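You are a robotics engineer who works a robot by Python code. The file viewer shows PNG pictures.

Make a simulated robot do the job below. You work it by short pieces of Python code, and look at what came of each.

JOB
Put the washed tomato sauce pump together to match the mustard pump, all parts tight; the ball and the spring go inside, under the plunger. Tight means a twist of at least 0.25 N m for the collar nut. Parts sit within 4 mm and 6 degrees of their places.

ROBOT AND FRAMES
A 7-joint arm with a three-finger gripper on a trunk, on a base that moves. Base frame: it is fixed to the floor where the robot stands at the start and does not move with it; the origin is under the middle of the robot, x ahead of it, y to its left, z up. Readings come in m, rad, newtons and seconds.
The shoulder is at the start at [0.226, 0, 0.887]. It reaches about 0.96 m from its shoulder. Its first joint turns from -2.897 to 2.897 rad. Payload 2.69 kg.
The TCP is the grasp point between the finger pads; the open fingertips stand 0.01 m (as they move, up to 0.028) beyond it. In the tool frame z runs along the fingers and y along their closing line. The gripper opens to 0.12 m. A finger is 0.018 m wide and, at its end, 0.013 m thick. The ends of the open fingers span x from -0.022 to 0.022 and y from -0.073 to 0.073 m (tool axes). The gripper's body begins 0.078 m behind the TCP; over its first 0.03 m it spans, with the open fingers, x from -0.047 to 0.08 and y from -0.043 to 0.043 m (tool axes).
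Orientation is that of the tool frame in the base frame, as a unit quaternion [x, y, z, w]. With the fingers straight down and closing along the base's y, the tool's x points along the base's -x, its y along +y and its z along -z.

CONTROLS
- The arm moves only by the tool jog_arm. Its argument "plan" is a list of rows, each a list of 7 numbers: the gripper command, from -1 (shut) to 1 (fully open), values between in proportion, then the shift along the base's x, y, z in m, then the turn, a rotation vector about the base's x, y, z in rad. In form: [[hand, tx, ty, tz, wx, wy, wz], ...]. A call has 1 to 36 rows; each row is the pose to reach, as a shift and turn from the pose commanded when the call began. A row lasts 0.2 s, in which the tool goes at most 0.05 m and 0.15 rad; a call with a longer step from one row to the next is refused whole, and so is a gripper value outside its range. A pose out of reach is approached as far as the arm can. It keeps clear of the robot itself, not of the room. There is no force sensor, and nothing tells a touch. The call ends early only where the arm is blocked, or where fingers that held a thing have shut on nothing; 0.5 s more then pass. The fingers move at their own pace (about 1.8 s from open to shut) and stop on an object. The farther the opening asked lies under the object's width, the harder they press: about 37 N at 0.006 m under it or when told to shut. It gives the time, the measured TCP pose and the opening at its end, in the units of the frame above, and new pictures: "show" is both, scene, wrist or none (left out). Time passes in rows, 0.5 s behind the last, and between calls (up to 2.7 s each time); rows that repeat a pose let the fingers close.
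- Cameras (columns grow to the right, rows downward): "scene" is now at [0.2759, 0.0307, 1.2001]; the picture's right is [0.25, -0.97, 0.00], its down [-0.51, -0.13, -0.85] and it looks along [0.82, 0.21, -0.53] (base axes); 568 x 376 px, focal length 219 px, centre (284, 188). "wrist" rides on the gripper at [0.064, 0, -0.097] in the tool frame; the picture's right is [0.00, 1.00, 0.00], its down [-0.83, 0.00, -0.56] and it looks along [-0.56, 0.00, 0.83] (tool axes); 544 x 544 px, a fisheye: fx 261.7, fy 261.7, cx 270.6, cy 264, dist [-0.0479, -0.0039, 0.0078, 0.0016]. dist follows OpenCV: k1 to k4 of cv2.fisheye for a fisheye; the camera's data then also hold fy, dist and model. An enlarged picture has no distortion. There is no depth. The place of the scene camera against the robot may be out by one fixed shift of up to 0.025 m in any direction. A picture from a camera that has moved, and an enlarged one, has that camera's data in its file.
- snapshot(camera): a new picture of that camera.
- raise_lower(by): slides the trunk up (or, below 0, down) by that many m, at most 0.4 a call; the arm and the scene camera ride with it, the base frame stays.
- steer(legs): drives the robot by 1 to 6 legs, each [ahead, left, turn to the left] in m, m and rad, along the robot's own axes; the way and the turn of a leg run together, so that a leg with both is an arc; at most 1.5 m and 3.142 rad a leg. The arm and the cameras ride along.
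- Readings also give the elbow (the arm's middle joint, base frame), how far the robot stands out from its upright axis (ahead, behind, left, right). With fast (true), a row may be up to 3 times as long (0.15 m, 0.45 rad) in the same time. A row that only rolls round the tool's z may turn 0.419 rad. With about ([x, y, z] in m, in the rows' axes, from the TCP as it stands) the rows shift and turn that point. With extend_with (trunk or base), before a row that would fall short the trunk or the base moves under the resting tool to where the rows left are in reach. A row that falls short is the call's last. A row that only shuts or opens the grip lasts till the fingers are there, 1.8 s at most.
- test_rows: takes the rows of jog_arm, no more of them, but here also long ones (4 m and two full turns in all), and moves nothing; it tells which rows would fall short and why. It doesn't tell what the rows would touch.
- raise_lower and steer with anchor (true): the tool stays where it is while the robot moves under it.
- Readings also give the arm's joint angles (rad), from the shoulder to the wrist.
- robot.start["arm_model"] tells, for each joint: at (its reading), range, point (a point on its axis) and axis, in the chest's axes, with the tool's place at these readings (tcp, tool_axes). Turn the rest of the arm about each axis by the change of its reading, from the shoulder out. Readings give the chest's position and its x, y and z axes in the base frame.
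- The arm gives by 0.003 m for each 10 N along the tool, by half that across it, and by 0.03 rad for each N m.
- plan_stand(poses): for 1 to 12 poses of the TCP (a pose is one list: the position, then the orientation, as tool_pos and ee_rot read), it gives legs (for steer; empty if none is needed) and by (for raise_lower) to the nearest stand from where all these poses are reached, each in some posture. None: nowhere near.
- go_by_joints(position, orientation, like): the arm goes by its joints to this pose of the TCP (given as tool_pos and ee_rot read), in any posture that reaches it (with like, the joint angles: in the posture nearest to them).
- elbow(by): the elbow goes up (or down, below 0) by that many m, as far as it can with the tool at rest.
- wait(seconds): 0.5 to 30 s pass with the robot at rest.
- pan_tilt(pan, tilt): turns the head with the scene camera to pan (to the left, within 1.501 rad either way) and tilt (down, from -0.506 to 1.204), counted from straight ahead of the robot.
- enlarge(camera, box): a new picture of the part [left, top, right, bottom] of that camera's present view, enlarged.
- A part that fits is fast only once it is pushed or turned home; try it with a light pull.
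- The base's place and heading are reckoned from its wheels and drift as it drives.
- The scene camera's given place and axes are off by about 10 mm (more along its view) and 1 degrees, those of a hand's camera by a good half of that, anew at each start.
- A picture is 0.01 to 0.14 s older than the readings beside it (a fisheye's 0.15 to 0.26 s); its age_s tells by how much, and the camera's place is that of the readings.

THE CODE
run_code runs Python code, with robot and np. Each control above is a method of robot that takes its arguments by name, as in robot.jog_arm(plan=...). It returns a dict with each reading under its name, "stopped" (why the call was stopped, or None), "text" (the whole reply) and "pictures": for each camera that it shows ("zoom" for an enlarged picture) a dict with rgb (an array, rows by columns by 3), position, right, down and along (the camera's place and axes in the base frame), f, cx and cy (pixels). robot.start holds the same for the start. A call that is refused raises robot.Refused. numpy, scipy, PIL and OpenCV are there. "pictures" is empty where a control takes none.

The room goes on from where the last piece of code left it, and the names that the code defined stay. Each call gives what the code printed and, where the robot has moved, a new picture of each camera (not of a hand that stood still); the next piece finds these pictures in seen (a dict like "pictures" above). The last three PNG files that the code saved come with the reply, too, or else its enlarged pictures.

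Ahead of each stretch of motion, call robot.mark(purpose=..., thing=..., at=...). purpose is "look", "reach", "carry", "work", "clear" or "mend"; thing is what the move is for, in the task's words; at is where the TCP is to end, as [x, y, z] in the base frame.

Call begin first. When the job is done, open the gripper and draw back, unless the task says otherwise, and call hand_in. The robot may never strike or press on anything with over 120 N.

Request:
begin()

```text
The code runs in /workdir/runs/start0.
t: 0.0
tool_pos: [0.4735, -0.1439, 1.0412]
ee_rot: [0.001, 1.0, 0.0, 0.001]
grip_width: 0.12
joint angles: [-0.71, 2.129, 0.768, 1.873, 0.709, 2.011, 1.532]
elbow: [0.4604, 0.1716, 1.0985]
trunk travel left (down, up): [-0.464, 0.149]
robot x, y, heading: [-0.0015, -0.0, 0.002]
stands out: [0.543, 0.306, 0.306, 0.306]
chest position: [0.127, 0.0008, 0.8884]
chest axes: [[1.0, 0.0, 0.0], [0.0, 1.0, 0.0], [0.0, 0.0, 1.0]]
head pan, tilt: [0.251, 0.553]
at 0 s; pictures: scene, wrist
```

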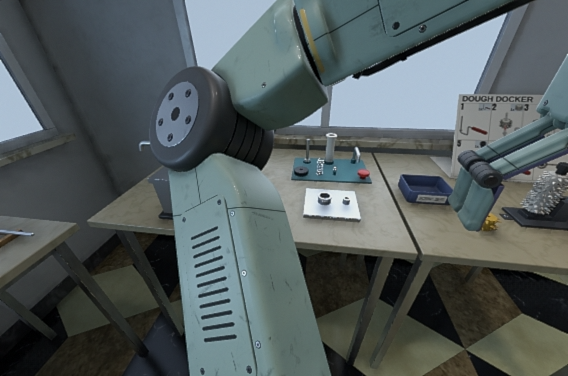

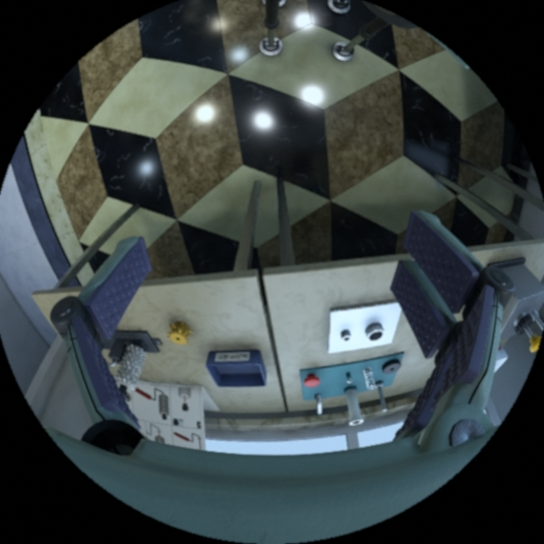

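```python
import os
print(os.getcwd(), os.listdir('.'))
print({k:(v if k!='pictures' else list(v.keys())) for k,v in robot.start.items()})
for c,p in robot.start['pictures'].items():
    print(c,{k:v for k,v in p.items() if k!='rgb'})
r1=robot.enlarge(camera='scene',box=[280,120,385,190])
r2=robot.enlarge(camera='scene',box=[285,165,390,235])
r3=robot.enlarge(camera='wrist',box=[290,290,430,430])
print(r1['text'])
```

```text
/workdir/runs/start0 ['now.json', '.link', '.new', '.mark', '.shown', 'printed.txt', 'pics']
{'stopped': None, 'text': 't: 0.0\ntool_pos: [0.4735, -0.1439, 1.0412]\nee_rot: [0.001, 1.0, 0.0, 0.001]\ngrip_width: 0.12\njoint angles: [-0.71, 2.129, 0.768, 1.873, 0.709, 2.011, 1.532]\nelbow: [0.4604, 0.1716, 1.0985]\ntrunk travel left (down, up): [-0.464, 0.149]\nrobot x, y, heading: [-0.0015, -0.0, 0.002]\nstands out: [0.543, 0.306, 0.306, 0.306]\nchest position: [0.127, 0.0008, 0.8884]\nchest axes: [[1.0, 0.0, 0.0], [0.0, 1.0, 0.0], [0.0, 0.0, 1.0]]\nhead pan, tilt: [0.251, 0.553]', 't': 0.0, 'tool_pos': [0.4735, -0.1439, 1.0412], 'ee_rot': [0.001, 1.0, 0.0, 0.001], 'grip_width': 0.12, 'joint angles': [-0.71, 2.129, 0.768, 1.873, 0.709, 2.011, 1.532], 'elbow': [0.4604, 0.1716, 1.0985], 'trunk travel left (down, up)': [-0.464, 0.149], 'robot x, y, heading': [-0.0015, -0.0, 0.002], 'stands out': [0.543, 0.306, 0.306, 0.306], 'chest position': [0.127, 0.0008, 0.8884], 'chest axes': [[1.0, 0.0, 0.0], [0.0, 1.0, 0.0], [0.0, 0.0, 1.0]], 'head pan, tilt': [0.251, 0.553], 'pictures': ['scene', 'wrist'], 'arm_model': {'at': [-0.7107, 2.12878, 0.76707, 1.87274, 0.70878, 2.00992, 1.53292], 'range': [[-2.86234, 2.86234], [-1.15192, 2.16421], [-2.56563, 2.56563], [0.03491, 2.56563], [-2.86234, 2.86234], [-2.00713, 2.00713], [-3.00197, 3.00197]], 'point': [[0.1, 0.0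, 0.1], [0.1, 0.0, 0.0], [0.1694, 0.0598, 0.0572], [0.3372, 0.1719, 0.2122], [0.3566, 0.0782, 0.2854], [0.3481, -0.1431, 0.3896], [0.3481, -0.1432, 0.3196]], 'axis': [[0.0, 0.0, -1.0], [0.6524, -0.7579, 0.0], [0.6429, 0.5534, 0.5295], [0.7482, -0.3059, -0.5888], [-0.0348, -0.9043, 0.4256], [0.9993, -0.0383, 0.0002], [0.0002, -0.0004, -1.0]], 'slides': [False, False, False, False, False, False, False], 'tcp': [0.3481, -0.1432, 0.1542], 'tool_axes': [[-1.0, 0.0005, -0.0002], [0.0005, 1.0, -0.0004], [0.0002, -0.0004, -1.0]]}}
scene {'position': array([0.2759, 0.0307, 1.2001]), 'right': array([ 0.2484, -0.9687,  0.    ]), 'down': array([-0.509 , -0.1305, -0.8508]), 'along': array([ 0.8241,  0.2113, -0.5255]), 'f': 218.8, 'cx': 284.0, 'cy': 188.0, 'age_s': 0.093}
wrist {'position': array([ 0.4098, -0.1425,  1.1368]), 'right': array([-4.3e-03,  1.0e+00,  7.0e-04]), 'down': array([0.8308, 0.0033, 0.5566]), 'along': array([ 0.5566,  0.0029, -0.8308]), 'f': 261.7, 'cx': 270.6, 'cy': 264.0, 'fy': 261.7, 'dist': array([-0.0479, -0.0039,  0.0078,  0.0016]), 'model': 'fisheye', 'age_s': 0.185}
5.37 times; it has an f, cx and cy of its own
at 0 s; pictures: 002_zoom.png, 003_zoom.png, 004_zoom.png
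```

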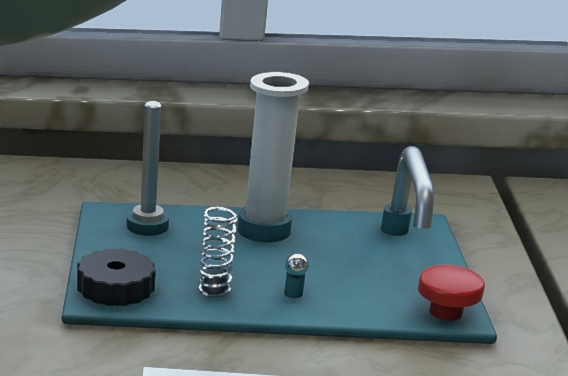

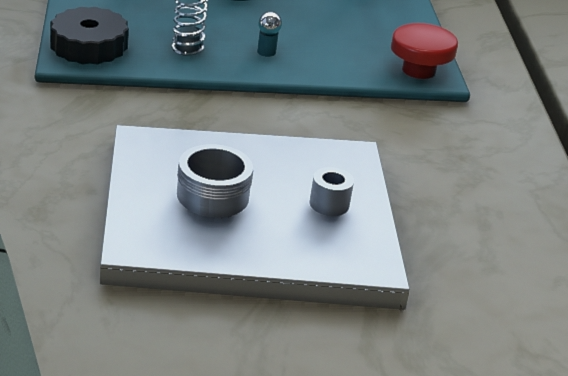

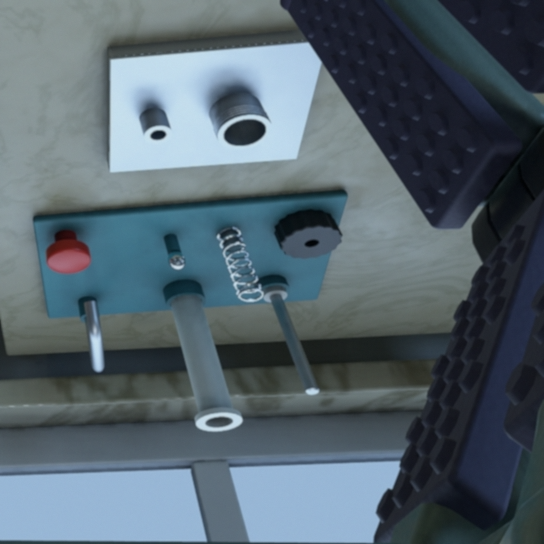

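```python
r1=robot.enlarge(camera='scene',box=[120,120,240,230])
r2=robot.enlarge(camera='wrist',box=[440,250,544,390])
r3=robot.enlarge(camera='scene',box=[420,80,568,240])
```

```text
at 0 s; pictures: 005_zoom.png, 006_zoom.png, 007_zoom.png
```

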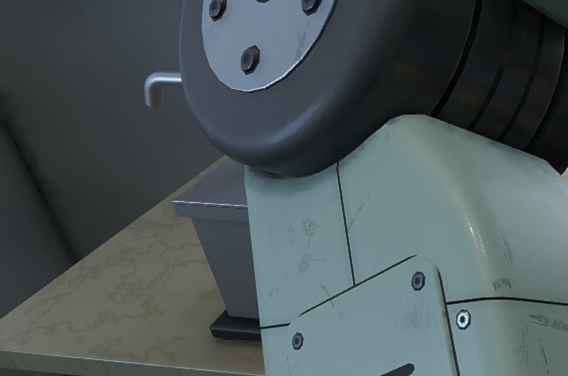

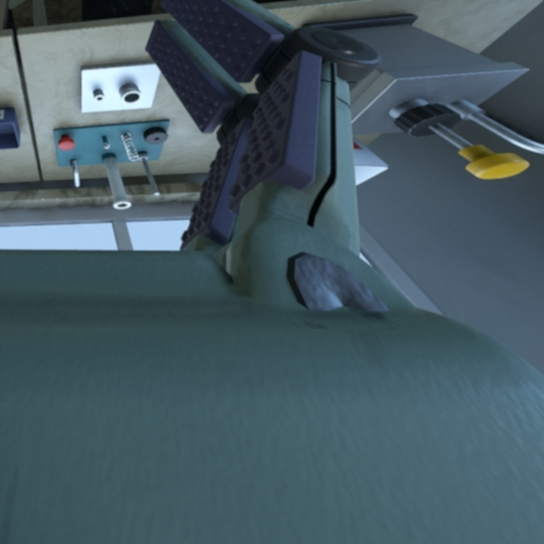

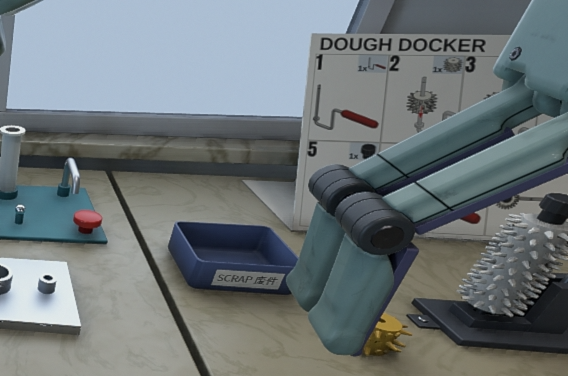

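```python
import cv2, json
from PIL import Image, ImageDraw
from scipy.spatial.transform import Rotation as Rot
np.set_printoptions(precision=4,suppress=True,linewidth=150)
def ray(p,u,v):
    if p.get('model')=='fisheye':
        K=np.array([[p['f'],0,p['cx']],[0,p['fy'],p['cy']],[0,0,1.]])
        x=(u-p['cx'])/p['f']; y=(v-p['cy'])/p['fy']
        td=np.hypot(x,y); th=td; k=p['dist']
        for i in range(30):
            th=td/(1+k[0]*th**2+k[1]*th**4+k[2]*th**6+k[3]*th**8)
        s=np.sin(th)/td if td>1e-9 else 1
        d=np.array([x*s,y*s,np.cos(th)])
    else:
        d=np.array([(u-p['cx'])/p['f'],(v-p['cy'])/p['f'],1.])
    d=d[0]*np.array(p['right'])+d[1]*np.array(p['down'])+d[2]*np.array(p['along'])
    return np.array(p['position'],float),d/np.linalg.norm(d)
def proj(p,X):
    X=np.asarray(X,float)-np.array(p['position'])
    x=X@np.array(p['right']); y=X@np.array(p['down']); z=X@np.array(p['along'])
    if p.get('model')=='fisheye':
        r=np.hypot(x,y); th=np.arctan2(r,z); k=p['dist']
        td=th*(1+k[0]*th**2+k[1]*th**4+k[2]*th**6+k[3]*th**8)
        return np.stack([p['cx']+p['f']*td*x/np.maximum(r,1e-12),p['cy']+p['fy']*td*y/np.maximum(r,1e-12)],-1)
    return np.stack([p['cx']+p['f']*x/z,p['cy']+p['f']*y/z],-1)
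def tri(rays):
    A=np.zeros((3,3));b=np.zeros(3)
    for o,d in rays:
        M=np.eye(3)-np.outer(d,d);A+=M;b+=M@o
    X=np.linalg.solve(A,b)
    return X,[np.linalg.norm(np.cross(X-o,d)) for o,d in rays]
def onz(p,u,v,z):
    o,d=ray(p,u,v); return o+d*(z-o[2])/d[2]
def zoom(cam,box):
    return robot.enlarge(camera=cam,box=[int(b) for b in box])['pictures']['zoom']
zs1=zoom('scene',[280,120,385,190]); zs2=zoom('scene',[285,165,390,235]); zw=zoom('wrist',[290,290,430,430])
print({k:v for k,v in zs1.items() if k!='rgb'})
print({k:v for k,v in zw.items() if k!='rgb'})
for n,a,ua,ub in [('cyl top',zs1,(279.5,81),(218.5,421)),('plunger top',zs1,(153,103),(312,391)),('nut top',zs1,(116.5,265),(312,243)),('ball',zs1,(297,264),(177,262)),('knob',zs1,(451,277),(68,259)),('spring top',zs1,(220,214),(250,295)),
  ('lid boss',zs2,(215.5,163),(244,131)),('spout boss',zs2,(333,178),(158,134)),('lid FL',zs2,(101,264),(322,41)),('lid FR',zs2,(409,289),(110,58)),('lid BR',zs2,(376,142),(111,172)),('lid BL',zs2,(117,125),(297,158)),
  ('mat FL',zs1,(63,316),(347,193)),('mat FR',zs1,(496,335),(34,219)),('mat BR',zs1,(444,214),(49,317)),('mat BL',zs1,(83,203),(317,299))]:
    print(n,*tri([ray(a,*ua),ray(zw,*ub)]))
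print(os.listdir('pics'))
```

```text
{'position': array([0.2759, 0.0307, 1.2001]), 'right': array([ 0.2484, -0.9687,  0.    ]), 'down': array([-0.509 , -0.1305, -0.8508]), 'along': array([ 0.8241,  0.2113, -0.5255]), 'f': 1175.1, 'cx': 23.5, 'cy': 365.3, 'age_s': 0.093}
{'position': array([ 0.4098, -0.1425,  1.1368]), 'right': array([-0.0043,  1.    ,  0.0007]), 'down': array([0.8308, 0.0033, 0.5566]), 'along': array([ 0.5566,  0.0029, -0.8308]), 'f': 651.5, 'cx': -44.8, 'cy': -65.3, 'age_s': 0.185}
cyl top [0.9648 0.0509 0.9606] [np.float64(0.018788437767420056), np.float64(0.018788437767419824)]
plunger top [0.9595 0.1242 0.9431] [np.float64(0.01830825491067571), np.float64(0.018308254910675843)]
nut top [0.874  0.1271 0.8772] [np.float64(0.015977909842512183), np.float64(0.01597790984251236)]
ball [0.8823 0.0258 0.8868] [np.float64(0.015696433641549077), np.float64(0.015696433641549334)]
knob [ 0.8677 -0.056   0.8947] [np.float64(0.017318201074362424), np.float64(0.017318201074362178)]
spring top [0.8855 0.0717 0.9099] [np.float64(0.01652890710086507), np.float64(0.016528907100865086)]
lid boss [0.7416 0.0415 0.8813] [np.float64(0.014266882982494896), np.float64(0.014266882982495186)]
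spout boss [ 0.7418 -0.0122  0.8826] [np.float64(0.013530575768596278), np.float64(0.013530575768596419)]
lid FL [0.69   0.0856 0.8538] [np.float64(0.01275048027645249), np.float64(0.012750480276452333)]
lid FR [ 0.6879 -0.0468  0.8695] [np.float64(0.011766436307797345), np.float64(0.011766436307797432)]
lid BR [ 0.7897 -0.0332  0.8755] [np.float64(0.01395530305401327), np.float64(0.01395530305401348)]
lid BL [0.7898 0.0959 0.8648] [np.float64(0.01452713597480395), np.float64(0.014527135974803793)]
mat FL [0.8392 0.1504 0.8591] [np.float64(0.015857472109011117), np.float64(0.0158574721090111)]
mat FR [ 0.8416 -0.0805  0.8787] [np.float64(0.015910371227550273), np.float64(0.01591037122754998)]
mat BR [ 0.9784 -0.0589  0.882 ] [np.float64(0.018272043199708394), np.float64(0.018272043199708533)]
mat BL [0.9778 0.1689 0.866 ] [np.float64(0.016917440232065185), np.float64(0.016917440232065196)]
['001_scene.png', '007_zoom.json', '004_zoom.png', '008_zoom.png', '000_scene.png', '003_zoom.json', '005_zoom.png', '002_zoom.json', '000_wrist.json', '000_scene.json', '001_wrist.json', '007_zoom.png', '010_zoom.json', '001_wrist.png', '008_zoom.json', '009_zoom.png', '000_wrist.png', '006_zoom.json', '006_zoom.png', '004_zoom.json', '010_zoom.png', '003_zoom.png', '009_zoom.json', '002_zoom.png', '005_zoom.json', '001_scene.json']
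at 0 s; pictures: 008_zoom.png, 009_zoom.png, 010_zoom.png
```

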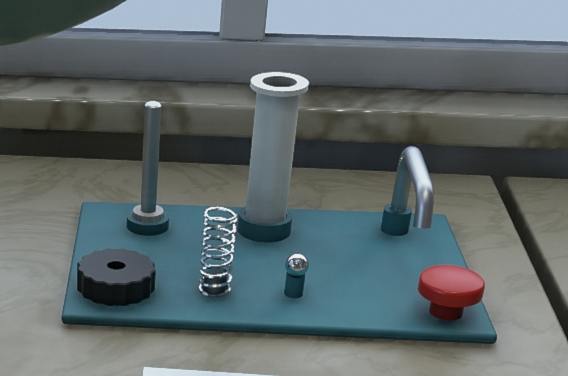

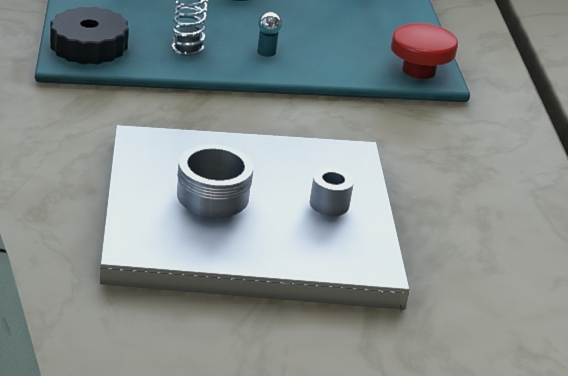

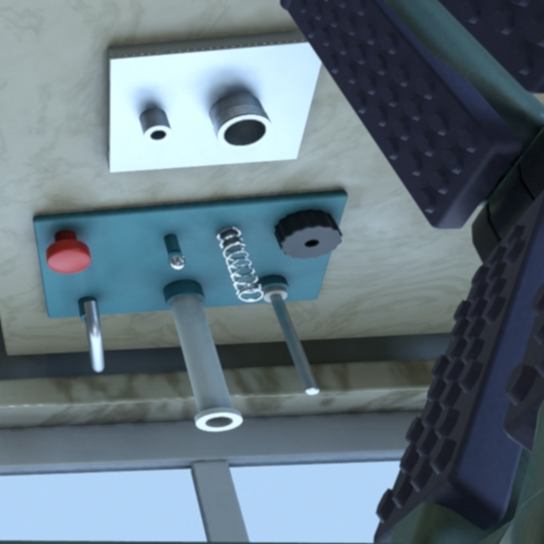

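```python
S0=robot.start['pictures']['scene']; W0=robot.start['pictures']['wrist']
for z in [0.75,0.8,0.85]:
    print(z,'table edge',onz(S0,300,244,z),onz(S0,416,255,z),onz(S0,88,220,z),'W',onz(W0,262,270,z),onz(W0,400,256,z))
    print('  lid',[onz(zs2,*u,z)[:2] for u in [(101,264),(409,289),(376,142),(117,125)]])
    print('  lidW',[onz(zw,*u,z)[:2] for u in [(322,41),(110,58),(111,172),(297,158)]])
q=[0,1,0,0]
r=robot.plan_stand(poses=[[1.0,0.05,1.1]+q,[1.0,0.14,0.9]+q,[0.75,0.04,0.88]+q,[0.75,0.04,1.08]+q,[1.0,-0.05,0.88]+q])
print(r['text'])
Image.fromarray(S0['rgb']).resize((1420,940),Image.BICUBIC).save('a.png')
Image.fromarray(W0['rgb']).resize((1088,1088),Image.BICUBIC).save('b.png')
```

```text
0.75 table edge [0.7071 0.0955 0.75  ] [ 0.7444 -0.2058  0.75  ] [0.641  0.7648 0.75  ] W [ 0.6821 -0.1566  0.75  ] [0.6494 0.108  0.75  ]
  lid [array([0.8394, 0.1094]), array([ 0.8615, -0.0719]), array([ 1.0245, -0.0558]), array([1.0015, 0.1263])]
  lidW [array([0.7705, 0.1537]), array([ 0.7899, -0.0139]), array([0.9385, 0.0073]), array([0.9172, 0.1772])]
0.8 table edge [0.6592 0.0883 0.8   ] [ 0.6923 -0.1796  0.8   ] [0.6004 0.6832 0.8   ] W [ 0.6469 -0.1548  0.8   ] [0.6185 0.0756 0.8   ]
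  lid [array([0.7768, 0.1006]), array([ 0.7964, -0.0605]), array([ 0.9413, -0.0462]), array([0.9209, 0.1157])]
  lidW [array([0.7239, 0.1155]), array([ 0.7408, -0.0305]), array([ 0.8701, -0.012 ]), array([0.8516, 0.1359])]
0.85 table edge [0.6113 0.0811 0.85  ] [ 0.6403 -0.1533  0.85  ] [0.5599 0.6017 0.85  ] W [ 0.6117 -0.153   0.85  ] [0.5875 0.0432 0.85  ]
  lid [array([0.7142, 0.0919]), array([ 0.7314, -0.0491]), array([ 0.8582, -0.0365]), array([0.8403, 0.1051])]
  lidW [array([0.6773, 0.0772]), array([ 0.6917, -0.0472]), array([ 0.8018, -0.0314]), array([0.786 , 0.0945])]
legs: [[0.3, -0.075, 0.0]]
by: 0.1
at 0 s; pictures: scene, wrist, a.png, b.png
```

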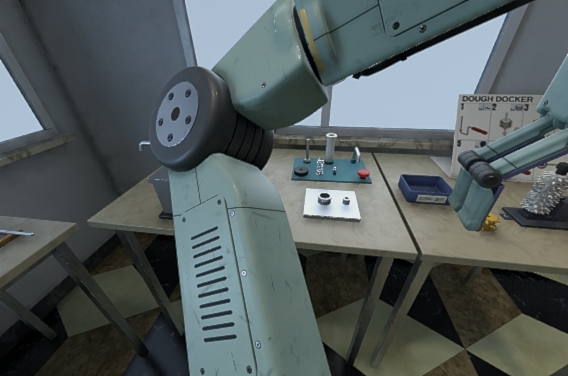

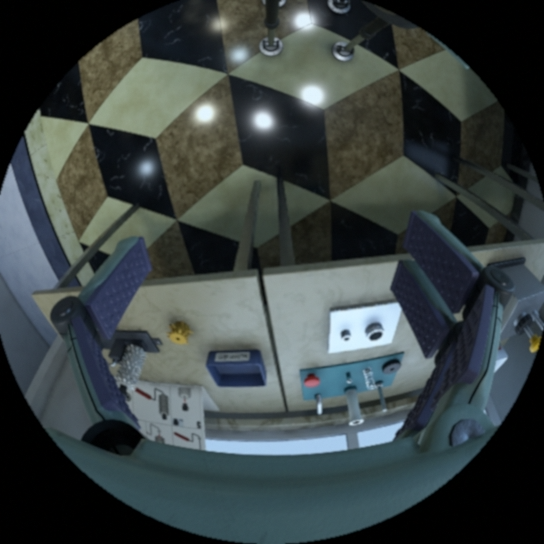

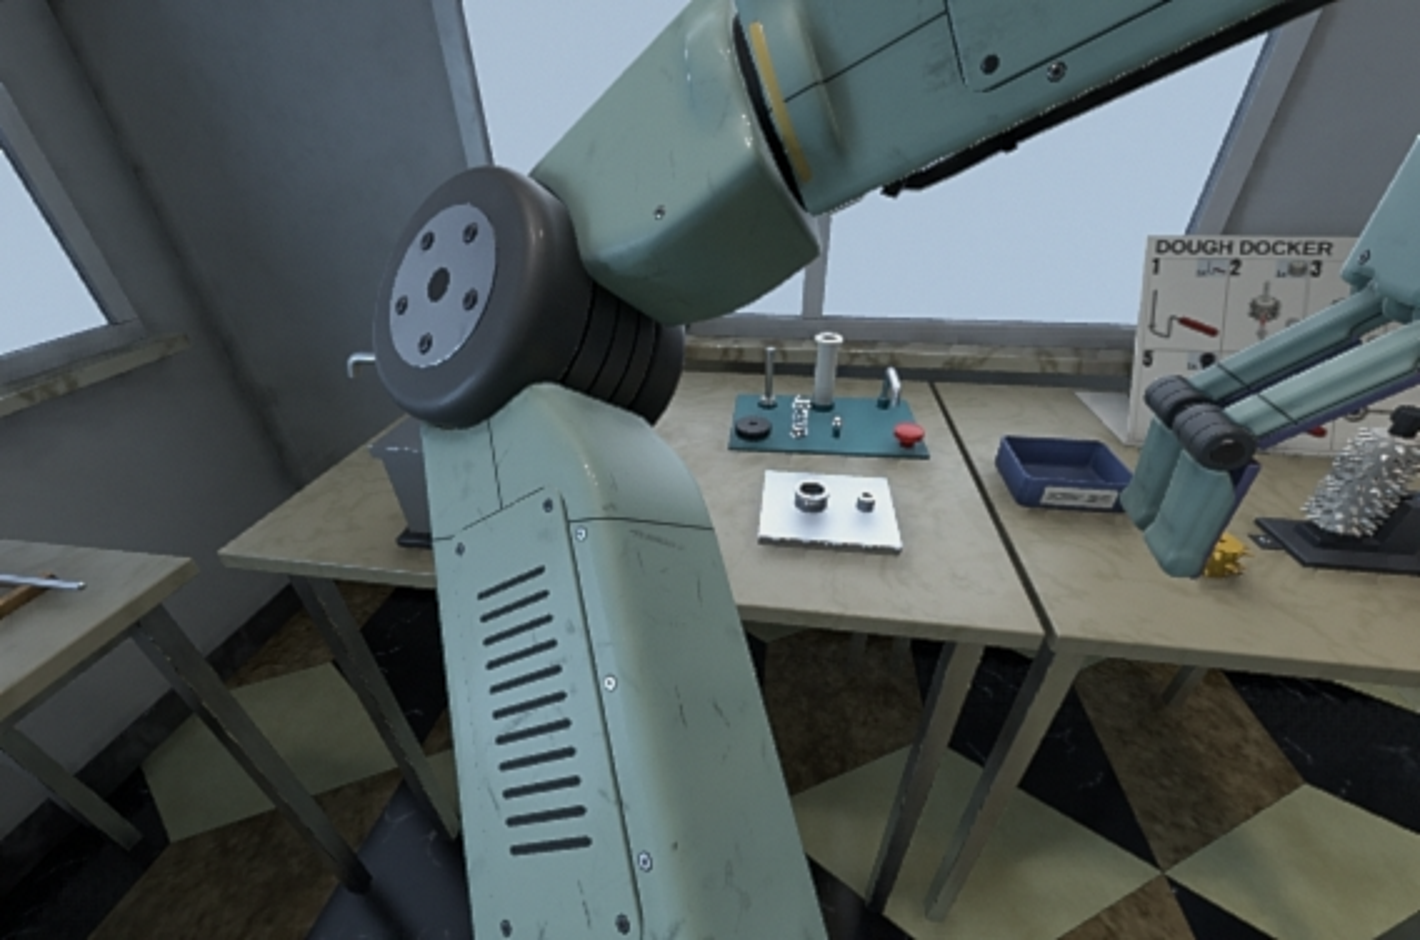

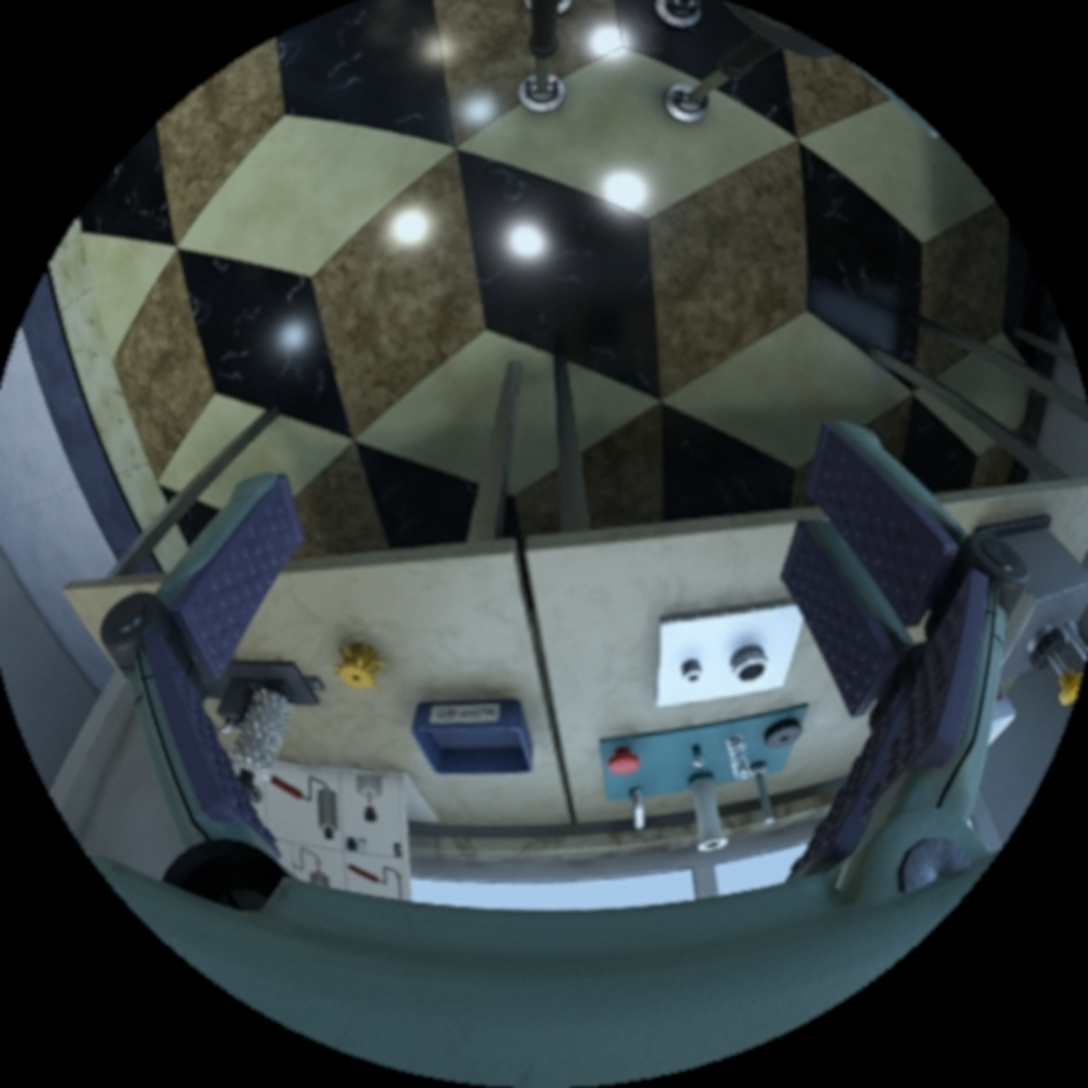

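```python
zs_f0=zoom('scene',[440,130,560,240])
R0=dict(robot.start)
robot.mark(purpose='reach',thing='pump cylinder',at=[0.4735,-0.144,1.17])
r=robot.raise_lower(by=0.13); print(r['text']); R1=r
S1=robot.snapshot(camera='scene')['pictures']['scene']; W1=robot.snapshot(camera='wrist')['pictures']['wrist']
print(proj(S1,[[0.78,0.03,0.82],[1.0,0.06,0.85]]),proj(W1,[[0.78,0.03,0.82],[1.0,0.06,0.85]]))
def zoomat(cam,P,X,w,h=None):
    u=proj(P,X); 
    if h is None: h=w*376/568 if cam=='scene' else w
    return zoom(cam,[u[0]-w/2,u[1]-h/2,u[0]+w/2,u[1]+h/2])
zs3=zoomat('scene',S1,[0.98,0.05,0.85],100); zs4=zoomat('scene',S1,[0.82,0.03,0.82],100); zw1=zoomat('wrist',W1,[0.87,0.06,0.84],130)
```

```text
t: 2.2
tool_pos: [0.4742, -0.143, 1.1723]
ee_rot: [0.001, 1.0, 0.0, 0.001]
grip_width: 0.12
joint angles: [-0.71, 2.129, 0.766, 1.871, 0.709, 2.011, 1.532]
elbow: [0.4638, 0.1723, 1.2256]
trunk travel left (down, up): [-0.594, 0.019]
robot x, y, heading: [-0.0015, -0.0, 0.002]
stands out: [0.544, 0.306, 0.306, 0.306]
chest position: [0.126, -0.001, 1.0166]
chest axes: [[1.0, 0.0, -0.0001], [0.0, 1.0, 0.0], [0.0001, 0.0, 1.0]]
head pan, tilt: [0.251, 0.553]
[[324.3298 244.648 ]
 [322.7708 197.0395]] [[345.2033 290.0746]
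 [341.9272 356.7366]]
at 2 s; pictures: scene, wrist, 017_zoom.png, 018_zoom.png, 019_zoom.png
```

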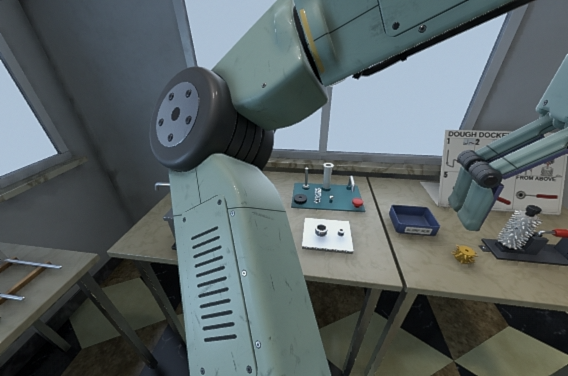

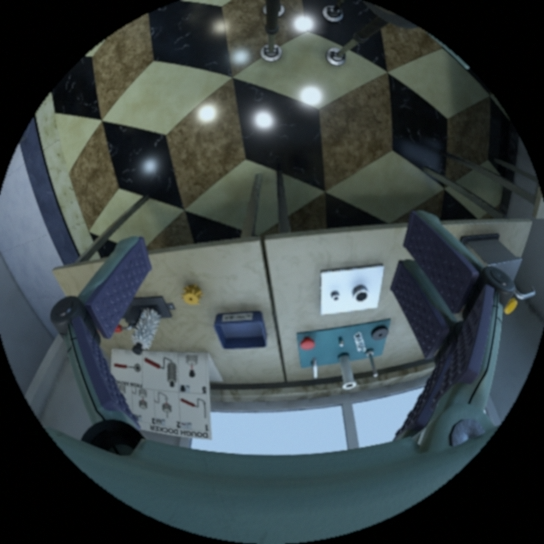

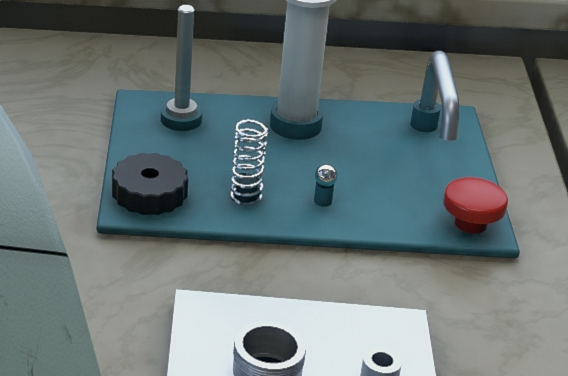

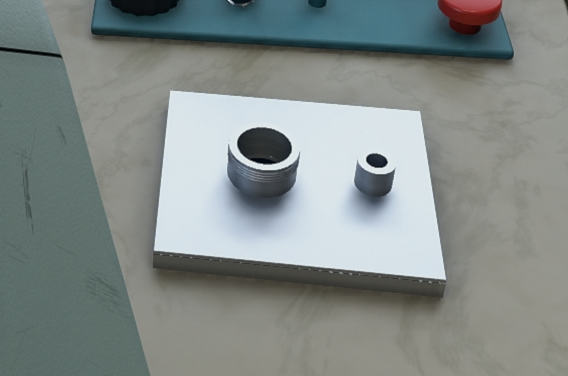

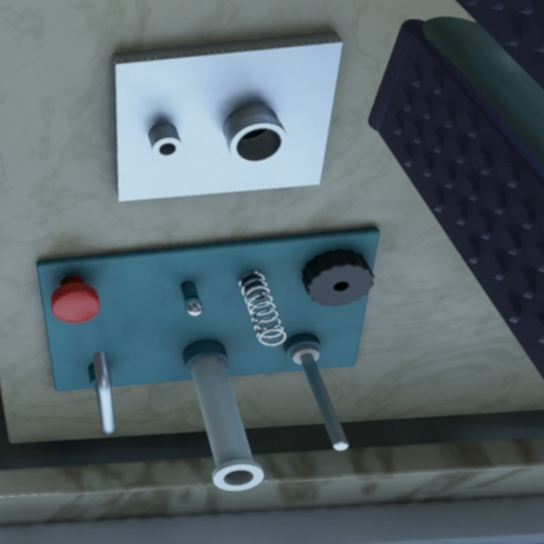

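```python
from scipy.optimize import least_squares
def corr(p,e):
    # e: dt(3) in camera axes, rot(3) in camera axes
    R=np.stack([p['right'],p['down'],p['along']],1); U,_,Vt=np.linalg.svd(R); R=U@Vt
    q=dict(p); q['position']=np.array(p['position'])+R@e[:3]
    R2=R@Rot.from_rotvec(e[3:6]).as_matrix()
    q['right'],q['down'],q['along']=R2.T
    return q
OBS=[]
def add(p,cam,view,d):
    for n,u in d.items(): OBS.append((p,cam,view,n,np.array(u,float)))
add(zs1,'s','s0',{'cyl':(279.5,81),'plg':(153,103),'nut':(116.5,265),'ball':(297,264),'knob':(451,277),'mFL':(63,316),'mFR':(496,335),'mBR':(444,214),'mBL':(83,203)})
add(zs2,'s','s0',{'boss':(215.5,163),'sboss':(333,178),'lFL':(101,264),'lFR':(409,289),'lBR':(376,142),'lBL':(117,125)})
add(zw,'w','w0',{'cyl':(218.5,421),'plg':(312,391),'nut':(312,243),'ball':(177,262),'knob':(68,259),'boss':(244,131),'sboss':(158,134),'lFR':(110,58),'lBR':(111,172),'lBL':(297,158),'mFL':(347,193),'mFR':(34,219),'mBR':(49,317),'mBL':(317,299)})
add(zs3,'s','s1',{'plg':(185.5,8),'nut':(149.5,173),'ball':(326.5,175),'knob':(475.5,192),'mFL':(97,228),'mFR':(519,251),'mBR':(473,106),'mBL':(118,90)})
add(zs4,'s','s1',{'boss':(264,145.5),'sboss':(376,160.5),'lFL':(154,250),'lFR':(446,279),'lBR':(420,111),'lBL':(170,91)})
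add(zw1,'w','w1',{'cyl':(238.5,477),'plg':(341,446),'nut':(341,286),'ball':(194,308),'knob':(75,305),'boss':(258.5,144),'sboss':(167,149),'lFL':(342,42),'lFR':(116,64),'lBR':(119,201),'lBL':(319,183),'mFL':(379,231),'mFR':(37,264),'mBR':(55,391),'mBL':(356,365)})
def bundle(OBS,P0,extra=None):
    names=list(P0); views=sorted({o[2] for o in OBS})
    def unpack(x):
        E={'s':x[:6],'w':x[6:12]}; V={v:x[12+6*i:18+6*i] for i,v in enumerate(views)}
        k=12+6*len(views); P={n:x[k+3*i:k+3*i+3] for i,n in enumerate(names)}
        return E,V,P
    def res(x):
        E,V,P=unpack(x); r=[]; C={}
        for p,c,v,n,u in OBS:
            if id(p) not in C: C[id(p)]=corr(p,E[c]+V[v])
            r+=list((proj(C[id(p)],P[n])-u)/1.0)
        r+=list(E['s']/[.018,.018,.02,.017,.017,.017])+list(E['w']/[.005,.005,.007,.01,.01,.01])
        for v in views: r+=list(V[v]/[.0008,.0008,.0008,.0015,.0015,.0015])
        if extra: r+=extra(P)
        return np.array(r)
    x0=np.concatenate([np.zeros(12+6*len(views))]+[P0[n] for n in names])
    s=least_squares(res,x0,x_scale=0.01)
    cov=np.linalg.inv(s.jac.T@s.jac); sd=np.sqrt(np.diag(cov))
    return unpack(s.x),unpack(sd),s
def ex(P):
    r=[]
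    for g in (['mFL','mFR','mBR','mBL'],['lFL','lFR','lBR','lBL']):
        z=np.mean([P[n][2] for n in g]); r+=[(P[n][2]-z)/0.0002 for n in g]
    return r
P0={n:tri([ray(o[0],*o[4]) for o in OBS if o[3]==n])[0] for n in dict.fromkeys(o[3] for o in OBS)}
(E,V,P),(sE,sV,sP),s=bundle(OBS,P0,ex)
print(s.cost,len(OBS)); print(E,sE)
for n in P: print(n,P[n],sP[n])
zs_m=zoom('scene',[130,160,230,260]); zw_m=zoom('wrist',[470,240,544,330])
```

```text
21.124831261776144 58
{'s': array([-0.0147,  0.0215,  0.0038, -0.0161, -0.0253,  0.0035]), 'w': array([-0.0009,  0.0016, -0.0015, -0.0023, -0.0139, -0.0009])} {'s': array([0.0059, 0.0059, 0.0069, 0.0049, 0.008 , 0.0062]), 'w': array([0.0048, 0.0048, 0.0066, 0.005 , 0.0064, 0.0077])}
cyl [1.106  0.0902 0.8928] [0.0109 0.0083 0.0078]
plg [1.0931 0.1792 0.8732] [0.0108 0.0086 0.0079]
nut [0.9883 0.1828 0.7921] [0.0099 0.0081 0.0083]
ball [1.0098 0.0598 0.798 ] [0.01   0.0077 0.0082]
knob [ 1.0111 -0.0419  0.7982] [0.01   0.0075 0.0082]
mFL [0.9425 0.2103 0.7718] [0.0095 0.0081 0.0084]
mFR [ 0.9876 -0.0742  0.7718] [0.0097 0.0073 0.0084]
mBR [ 1.1735 -0.0453  0.7717] [0.0121 0.0085 0.0084]
mBL [1.1274 0.2391 0.7718] [0.0118 0.0093 0.0084]
boss [0.8205 0.0759 0.802 ] [0.008  0.0068 0.008 ]
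sboss [0.8296 0.0115 0.7973] [0.0081 0.0066 0.008 ]
lFL [0.7449 0.1256 0.7799] [0.0076 0.0067 0.0081]
lFR [ 0.7646 -0.0311  0.7799] [0.0075 0.0062 0.0081]
lBR [ 0.9011 -0.0137  0.7799] [0.0088 0.0069 0.0081]
lBL [0.8807 0.1426 0.7799] [0.0088 0.0074 0.0081]
at 2 s; pictures: 021_zoom.png, 022_zoom.png
```

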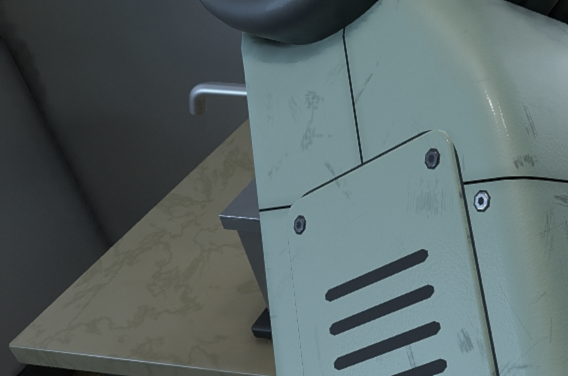

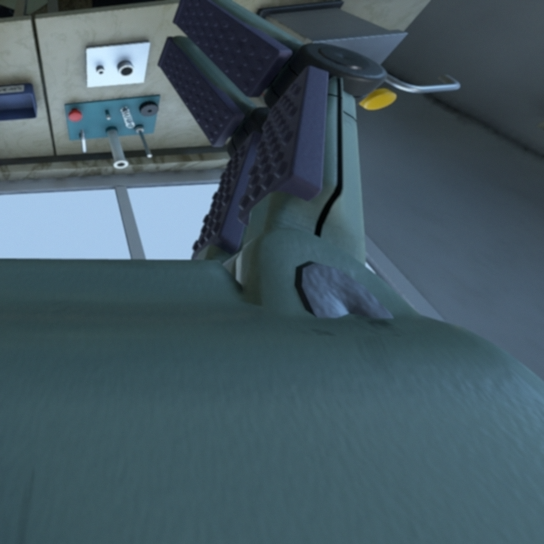

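```python
cs=lambda p:corr(p,E['s']); cw=lambda p:corr(p,E['w'])
print('edge',onz(cs(S0),300,243,0.765),onz(cs(S0),416,254,0.765),onz(cs(S0),88,220,0.765),onz(cw(W0),263,273,0.765))
print('legs',onz(cs(S0),350,364,0),onz(cs(S0),374,367,0))
print('spout tip',tri([ray(cs(S0),140.5,150.5),ray(cs(zs_m),197,114),ray(cw(zw_m),443,77)]))
print('lid corner',tri([ray(cs(S0),147.5,178),ray(cs(zs_m),219,214),ray(cw(zw_m),408,33)]))
print({k:v for k,v in zw_m.items() if k!='rgb'})
for z in (1.0,1.03,1.06): print(onz(cw(zw_m),379,100,z))
```

```text
edge [0.6492 0.1149 0.765 ] [ 0.6843 -0.157   0.765 ] [0.5806 0.7334 0.765 ] [ 0.6813 -0.1619  0.765 ]
legs [ 0.7176 -0.1137  0.    ] [ 0.7339 -0.2147  0.    ]
spout tip (array([0.7037, 0.58  , 0.9454]), [np.float64(0.0022161927278434228), np.float64(0.0011406439091641853), np.float64(0.0011717468767866554)])
lid corner (array([0.6388, 0.5163, 0.903 ]), [np.float64(0.001204182356898451), np.float64(0.0012401895904246805), np.float64(0.0020134928229230318)])
{'position': array([ 0.4104, -0.1418,  1.2661]), 'right': array([-0.0047,  1.    , -0.0007]), 'down': array([0.8308, 0.0043, 0.5565]), 'along': array([ 0.5565,  0.002 , -0.8308]), 'f': 234.8, 'cx': 40.2, 'cy': 40.2, 'age_s': 0.168}
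[0.7047 0.4017 1.    ]
[0.6719 0.3408 1.03  ]
[0.639  0.2799 1.06  ]
at 2 s; pictures: none, as the robot has not moved
```

```python
robot.mark(purpose='reach',thing='pump cylinder',at=[0.774,-0.218,1.17])
r=robot.steer(legs=[[0.30,-0.075,0.0]]); print(r['text']); R2=r
S2=robot.snapshot(camera='scene')['pictures']['scene']; W2=robot.snapshot(camera='wrist')['pictures']['wrist']
zs5=zoomat('scene',cs(S2),[1.05,0.07,0.82],125); zw2=zoomat('wrist',cw(W2),[1.05,0.07,0.81],130); zw3=zoomat('wrist',cw(W2),[0.72,0.43,0.92],90)
```

```text
t: 4.6
tool_pos: [0.7733, -0.2168, 1.171]
ee_rot: [0.002, 1.0, 0.0, 0.001]
grip_width: 0.12
joint angles: [-0.71, 2.129, 0.766, 1.871, 0.709, 2.012, 1.532]
elbow: [0.7623, 0.0975, 1.2296]
trunk travel left (down, up): [-0.593, 0.02]
robot x, y, heading: [0.2996, -0.0719, -0.004]
stands out: [0.544, 0.306, 0.306, 0.306]
chest position: [0.4241, -0.0746, 1.0162]
chest axes: [[1.0, -0.0011, -0.0001], [0.0011, 1.0, 0.0], [0.0001, 0.0, 1.0]]
head pan, tilt: [0.251, 0.553]
Traceback (most recent call last):
  File "code8", line 5, in <module>
    zs5=zoomat('scene',cs(S2),[1.05,0.07,0.82],125); zw2=zoomat('wrist',cw(W2),[1.05,0.07,0.81],130); zw3=zoomat('wrist',cw(W2),[0.72,0.43,0.92],90)
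                                                                                                          ~~~~~~^^^^^^^^^^^^^^^^^^^^^^^^^^^^^^^^^^^^
  File "code5", line 11, in zoomat
    return zoom(cam,[u[0]-w/2,u[1]-h/2,u[0]+w/2,u[1]+h/2])
  File "code3", line 36, in zoom
    return robot.enlarge(camera=cam,box=[int(b) for b in box])['pictures']['zoom']
           ~~~~~~~~~~~~~^^^^^^^^^^^^^^^^^^^^^^^^^^^^^^^^^^^^^^
Refused: 596 is not a number from 0 to 544
at 5 s; pictures: scene, wrist, 026_zoom.png, 027_zoom.png
```

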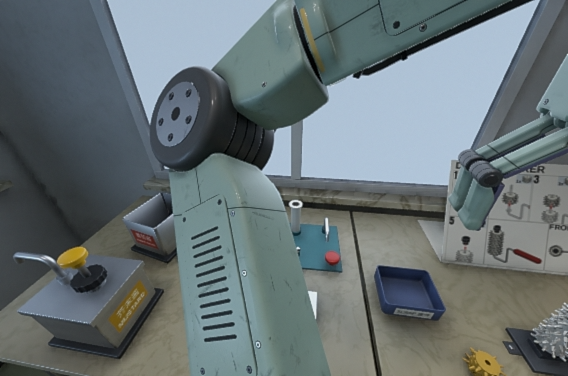

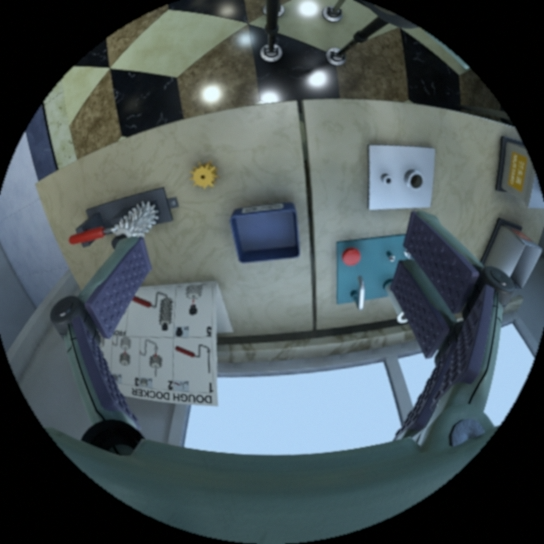

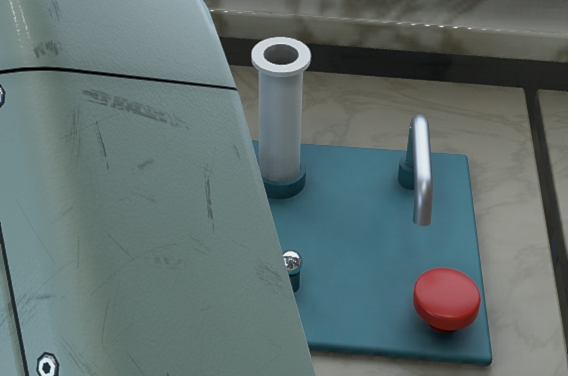

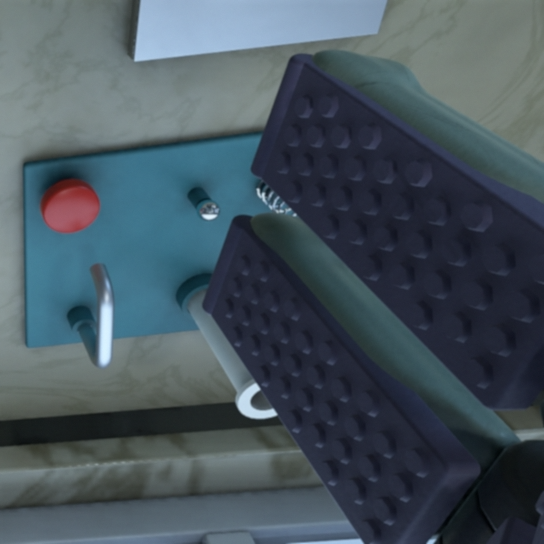

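```python
zm=zoom('scene',[5,228,155,328]); zm2=zoom('scene',[90,190,200,270]); zw3=zoom('wrist',[355,130,450,225])
```

```text
at 5 s; pictures: 029_zoom.png, 030_zoom.png, 031_zoom.png
```

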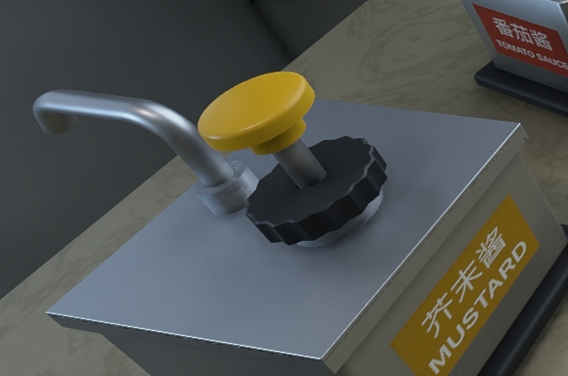

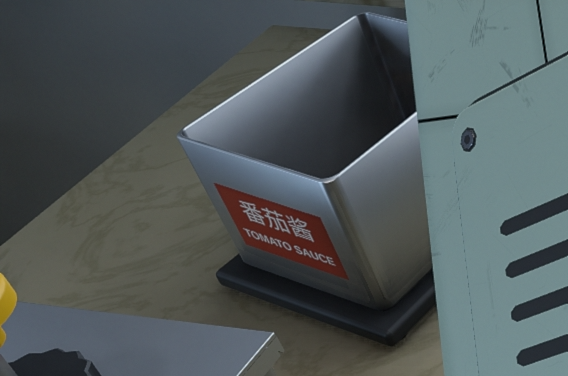

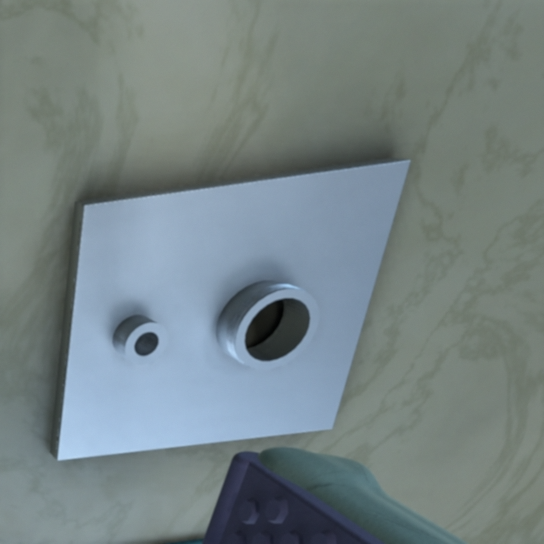

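```python
for z in (0.895,0.903):
    c=[onz(cs(zm),*u,z) for u in [(46,314),(322,360),(522,124)]]
    print(z,c,[np.linalg.norm(c[i]-c[i+1]) for i in range(2)],[np.degrees(np.arctan2(*(c[i+1]-c[i])[1::-1])) for i in range(2)])
    c=[onz(cs(zm2),*u,z) for u in [(177,133),(331,182),(363,11)]]
    print(z,c,[np.linalg.norm(c[0]-c[i]) for i in (1,2)],[np.degrees(np.arctan2(*(c[i]-c[0])[1::-1])) for i in (1,2)])
print('nut',onz(cs(zm),312,178,0.903+0.033),'knob',onz(cs(zm),253,106,0.903+0.08),'sboss',onz(cs(zm),222,180,0.92),'tip',onz(cs(zm),56,125,0.945))
print([onz(cw(zw3),*u,0.78) for u in [(410,160),(84,205),(58,460),(333,429)]],onz(cw(zw3),278,329,0.802),onz(cw(zw3),147,344,0.797))
```

```text
0.895 [array([0.6416, 0.525 , 0.895 ]), array([0.6614, 0.3663, 0.895 ]), array([0.8002, 0.3823, 0.895 ])] [np.float64(0.15993105002195845), np.float64(0.1397076023829618)] [np.float64(-82.89070521431425), np.float64(6.592808761854978)]
0.895 [array([0.9105, 0.565 , 0.895 ]), array([0.898 , 0.4372, 0.895 ]), array([1.0557, 0.5505, 0.895 ])] [np.float64(0.12848662805108935), np.float64(0.14586796903480112)] [np.float64(-95.6117666993197), np.float64(-5.715531713694761)]
0.903 [array([0.6401, 0.5142, 0.903 ]), array([0.6595, 0.3586, 0.903 ]), array([0.7956, 0.3743, 0.903 ])] [np.float64(0.1568404286364462), np.float64(0.13700779328657853)] [np.float64(-82.89070521431428), np.float64(6.592808761854994)]
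0.903 [array([0.9038, 0.5535, 0.903 ]), array([0.8915, 0.4281, 0.903 ]), array([1.0462, 0.5393, 0.903 ])] [np.float64(0.12600366104529187), np.float64(0.1430491126307551)] [np.float64(-95.61176669931967), np.float64(-5.715531713694742)]
nut [0.7197 0.4221 0.936 ] knob [0.7241 0.4362 0.983 ] sboss [0.7126 0.489  0.92  ] tip [0.7049 0.5841 0.945 ]
[array([0.7437, 0.1226, 0.78  ]), array([ 0.7632, -0.0345,  0.78  ]), array([ 0.9006, -0.0173,  0.78  ]), array([0.8814, 0.1399, 0.78  ])] [0.8195 0.0732 0.802 ] [0.8283 0.0089 0.797 ]
at 5 s; pictures: none, as the robot has not moved
```

```python
RD=np.diag([-1.,1,-1])
def Ryaw(deg): return Rot.from_euler('z',deg,degrees=True).as_matrix()@RD
def qyaw(deg): return list(Rot.from_matrix(Ryaw(deg)).as_quat())
poses=[([0.82,0.075,0.81],7),([0.957,0.496,0.93],84),([0.957,0.496,1.09],0),([1.106,0.09,0.9],0),([1.106,0.09,1.05],0),([1.12,-0.01,0.85],0),([1.06,0.487,1.04],90),([0.988,0.183,0.81],0)]
print(robot.plan_stand(poses=[p+qyaw(y) for p,y in poses])['text'])
r=robot.test_rows(plan=[[1,0.047,0.29,-0.2,0,0,0.12],[1,0.047,0.29,-0.36,0,0,0.12]]); print(r)
AM=robot.start['arm_model']
def fk(q):
    T=np.eye(4); pts=[]
    for i in range(7):
        p=np.array(AM['point'][i]); a=np.array(AM['axis'][i]); a=a/np.linalg.norm(a)
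        pts.append(T[:3,:3]@p+T[:3,3])
        R=Rot.from_rotvec(a*(q[i]-AM['at'][i])).as_matrix()
        M=np.eye(4); M[:3,:3]=R; M[:3,3]=p-R@p; T=T@M
    return T[:3,:3]@np.array(AM['tcp'])+T[:3,3], T[:3,:3]@np.array(AM['tool_axes']).T, np.array(pts)
lo,hi=np.array(AM['range']).T
def ik(pos,R,chest,q0,q2=None):
    def f(q):
        p,Rr,_=fk(q)
        return np.concatenate([(p+chest-pos)*1000,Rot.from_matrix(Rr@R.T).as_rotvec()*300,(q-q0)*0.05,[0 if q2 is None else (q[1]-q2)*1]])
    s=least_squares(f,np.clip(q0,lo+1e-3,hi-1e-3),bounds=(lo,hi)); return s.x,np.linalg.norm(s.fun[:6])
for b in [(0.30,0.17),(0.33,0.17)]:
    ch=np.array([b[0]+0.126,b[1],1.017]); print(b)
    for p,y in poses:
        q,e=ik(np.array(p),Ryaw(y),ch,np.array(R2['joint angles']),2.0); print(p,y,q.round(2),round(e,2),(fk(q)[2][3]+ch).round(3))
```

```text
legs: [[0.15, 0.45, 0.0]]
by: 0.0
{'stopped': None, 'text': 'every row is in reach', 'every row is in reach': '', 'pictures': {}}
(0.3, 0.17)
[0.82, 0.075, 0.81] 7 [-0.92  2.    1.63  2.45  1.33  1.21  1.55] 0.0 [0.753 0.41  1.164]
[0.957, 0.496, 0.93] 84 [-1.47  2.    1.62  1.56  1.14  1.53  1.6 ] 0.0 [0.595 0.493 1.165]
[0.957, 0.496, 1.09] 0 [-1.35  1.93  1.17  1.33  1.3   2.01  3.  ] 14.62 [0.629 0.488 1.156]
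[1.106, 0.09, 0.9] 0 [-0.56  2.    1.77  1.39  1.11  1.46  2.38] 0.0 [0.825 0.316 1.159]
[1.106, 0.09, 1.05] 0 [-0.49  2.    1.43  1.14  1.22  1.86  2.41] 0.0 [0.829 0.293 1.171]
[1.12, -0.01, 0.85] 0 [-0.27  1.99  2.    1.25  1.02  1.34  2.32] 0.0 [0.857 0.229 1.151]
[1.06, 0.487, 1.04] 90 [-1.05  2.    1.53  0.95  1.23  1.84  1.62] 0.0 [0.718 0.437 1.168]
[0.988, 0.183, 0.81] 0 [-0.97  2.    1.8   1.95  1.24  1.22  2.27] 0.0 [0.742 0.423 1.159]
(0.33, 0.17)
[0.82, 0.075, 0.81] 7 [-0.94  2.    1.6   2.54  1.34  1.21  1.47] 0.0 [0.778 0.414 1.165]
[0.957, 0.496, 0.93] 84 [-1.56  2.    1.58  1.66  1.15  1.53  1.58] 0.0 [0.595 0.497 1.166]
[0.957, 0.496, 1.09] 0 [-1.44  1.93  1.15  1.41  1.25  2.01  3.  ] 9.61 [0.632 0.495 1.158]
[1.106, 0.09, 0.9] 0 [-0.63  2.    1.71  1.53  1.14  1.46  2.3 ] 0.0 [0.843 0.337 1.161]
[1.106, 0.09, 1.05] 0 [-0.57  2.    1.38  1.29  1.2   1.85  2.33] 0.0 [0.848 0.317 1.173]
[1.12, -0.01, 0.85] 0 [-0.35  1.99  1.92  1.4   1.08  1.33  2.22] 0.0 [0.88  0.252 1.154]
[1.06, 0.487, 1.04] 90 [-1.17  2.    1.48  1.11  1.22  1.84  1.56] 0.0 [0.716 0.457 1.17 ]
[0.988, 0.183, 0.81] 0 [-1.03  2.    1.76  2.05  1.26  1.22  2.22] 0.0 [0.756 0.436 1.16 ]
at 5 s; pictures: scene, wrist
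```

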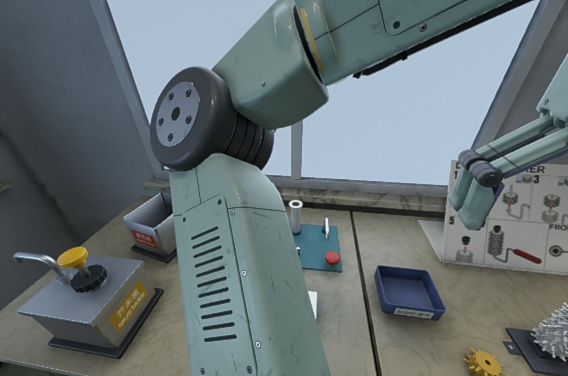

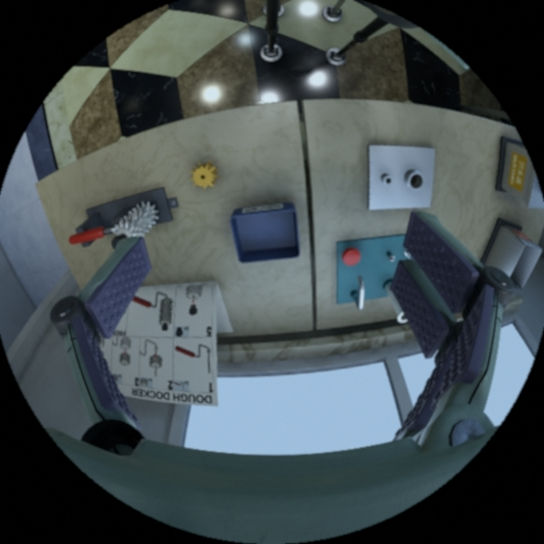

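```python
robot.mark(purpose='reach',thing='pump lid',at=[0.78,0.055,1.17])
r=robot.steer(legs=[[0.01,0.272,0.0]]); print(r['text']); R3=r
S3=robot.snapshot(camera='scene')['pictures']['scene']; W3=robot.snapshot(camera='wrist')['pictures']['wrist']
def zoomat(cam,P,X,w,h=None):
    u=proj(P,X); Wd,H=(568,376) if cam=='scene' else (544,544)
    if h is None: h=w*376/568 if cam=='scene' else w
    l=np.clip(u[0]-w/2,0,Wd-w); t=np.clip(u[1]-h/2,0,H-h)
    return zoom(cam,[l,t,l+w,t+h])
```

```text
t: 7.4
tool_pos: [0.785, 0.0537, 1.1717]
ee_rot: [0.002, 1.0, 0.0, 0.0]
grip_width: 0.12
joint angles: [-0.71, 2.129, 0.766, 1.871, 0.709, 2.012, 1.532]
elbow: [0.7757, 0.3704, 1.227]
trunk travel left (down, up): [-0.593, 0.02]
robot x, y, heading: [0.3106, 0.1999, 0.003]
stands out: [0.543, 0.306, 0.306, 0.306]
chest position: [0.436, 0.1986, 1.0168]
chest axes: [[1.0, -0.0035, 0.0001], [0.0035, 1.0, 0.0002], [-0.0001, -0.0002, 1.0]]
head pan, tilt: [0.251, 0.553]
at 7 s; pictures: scene, wrist
```

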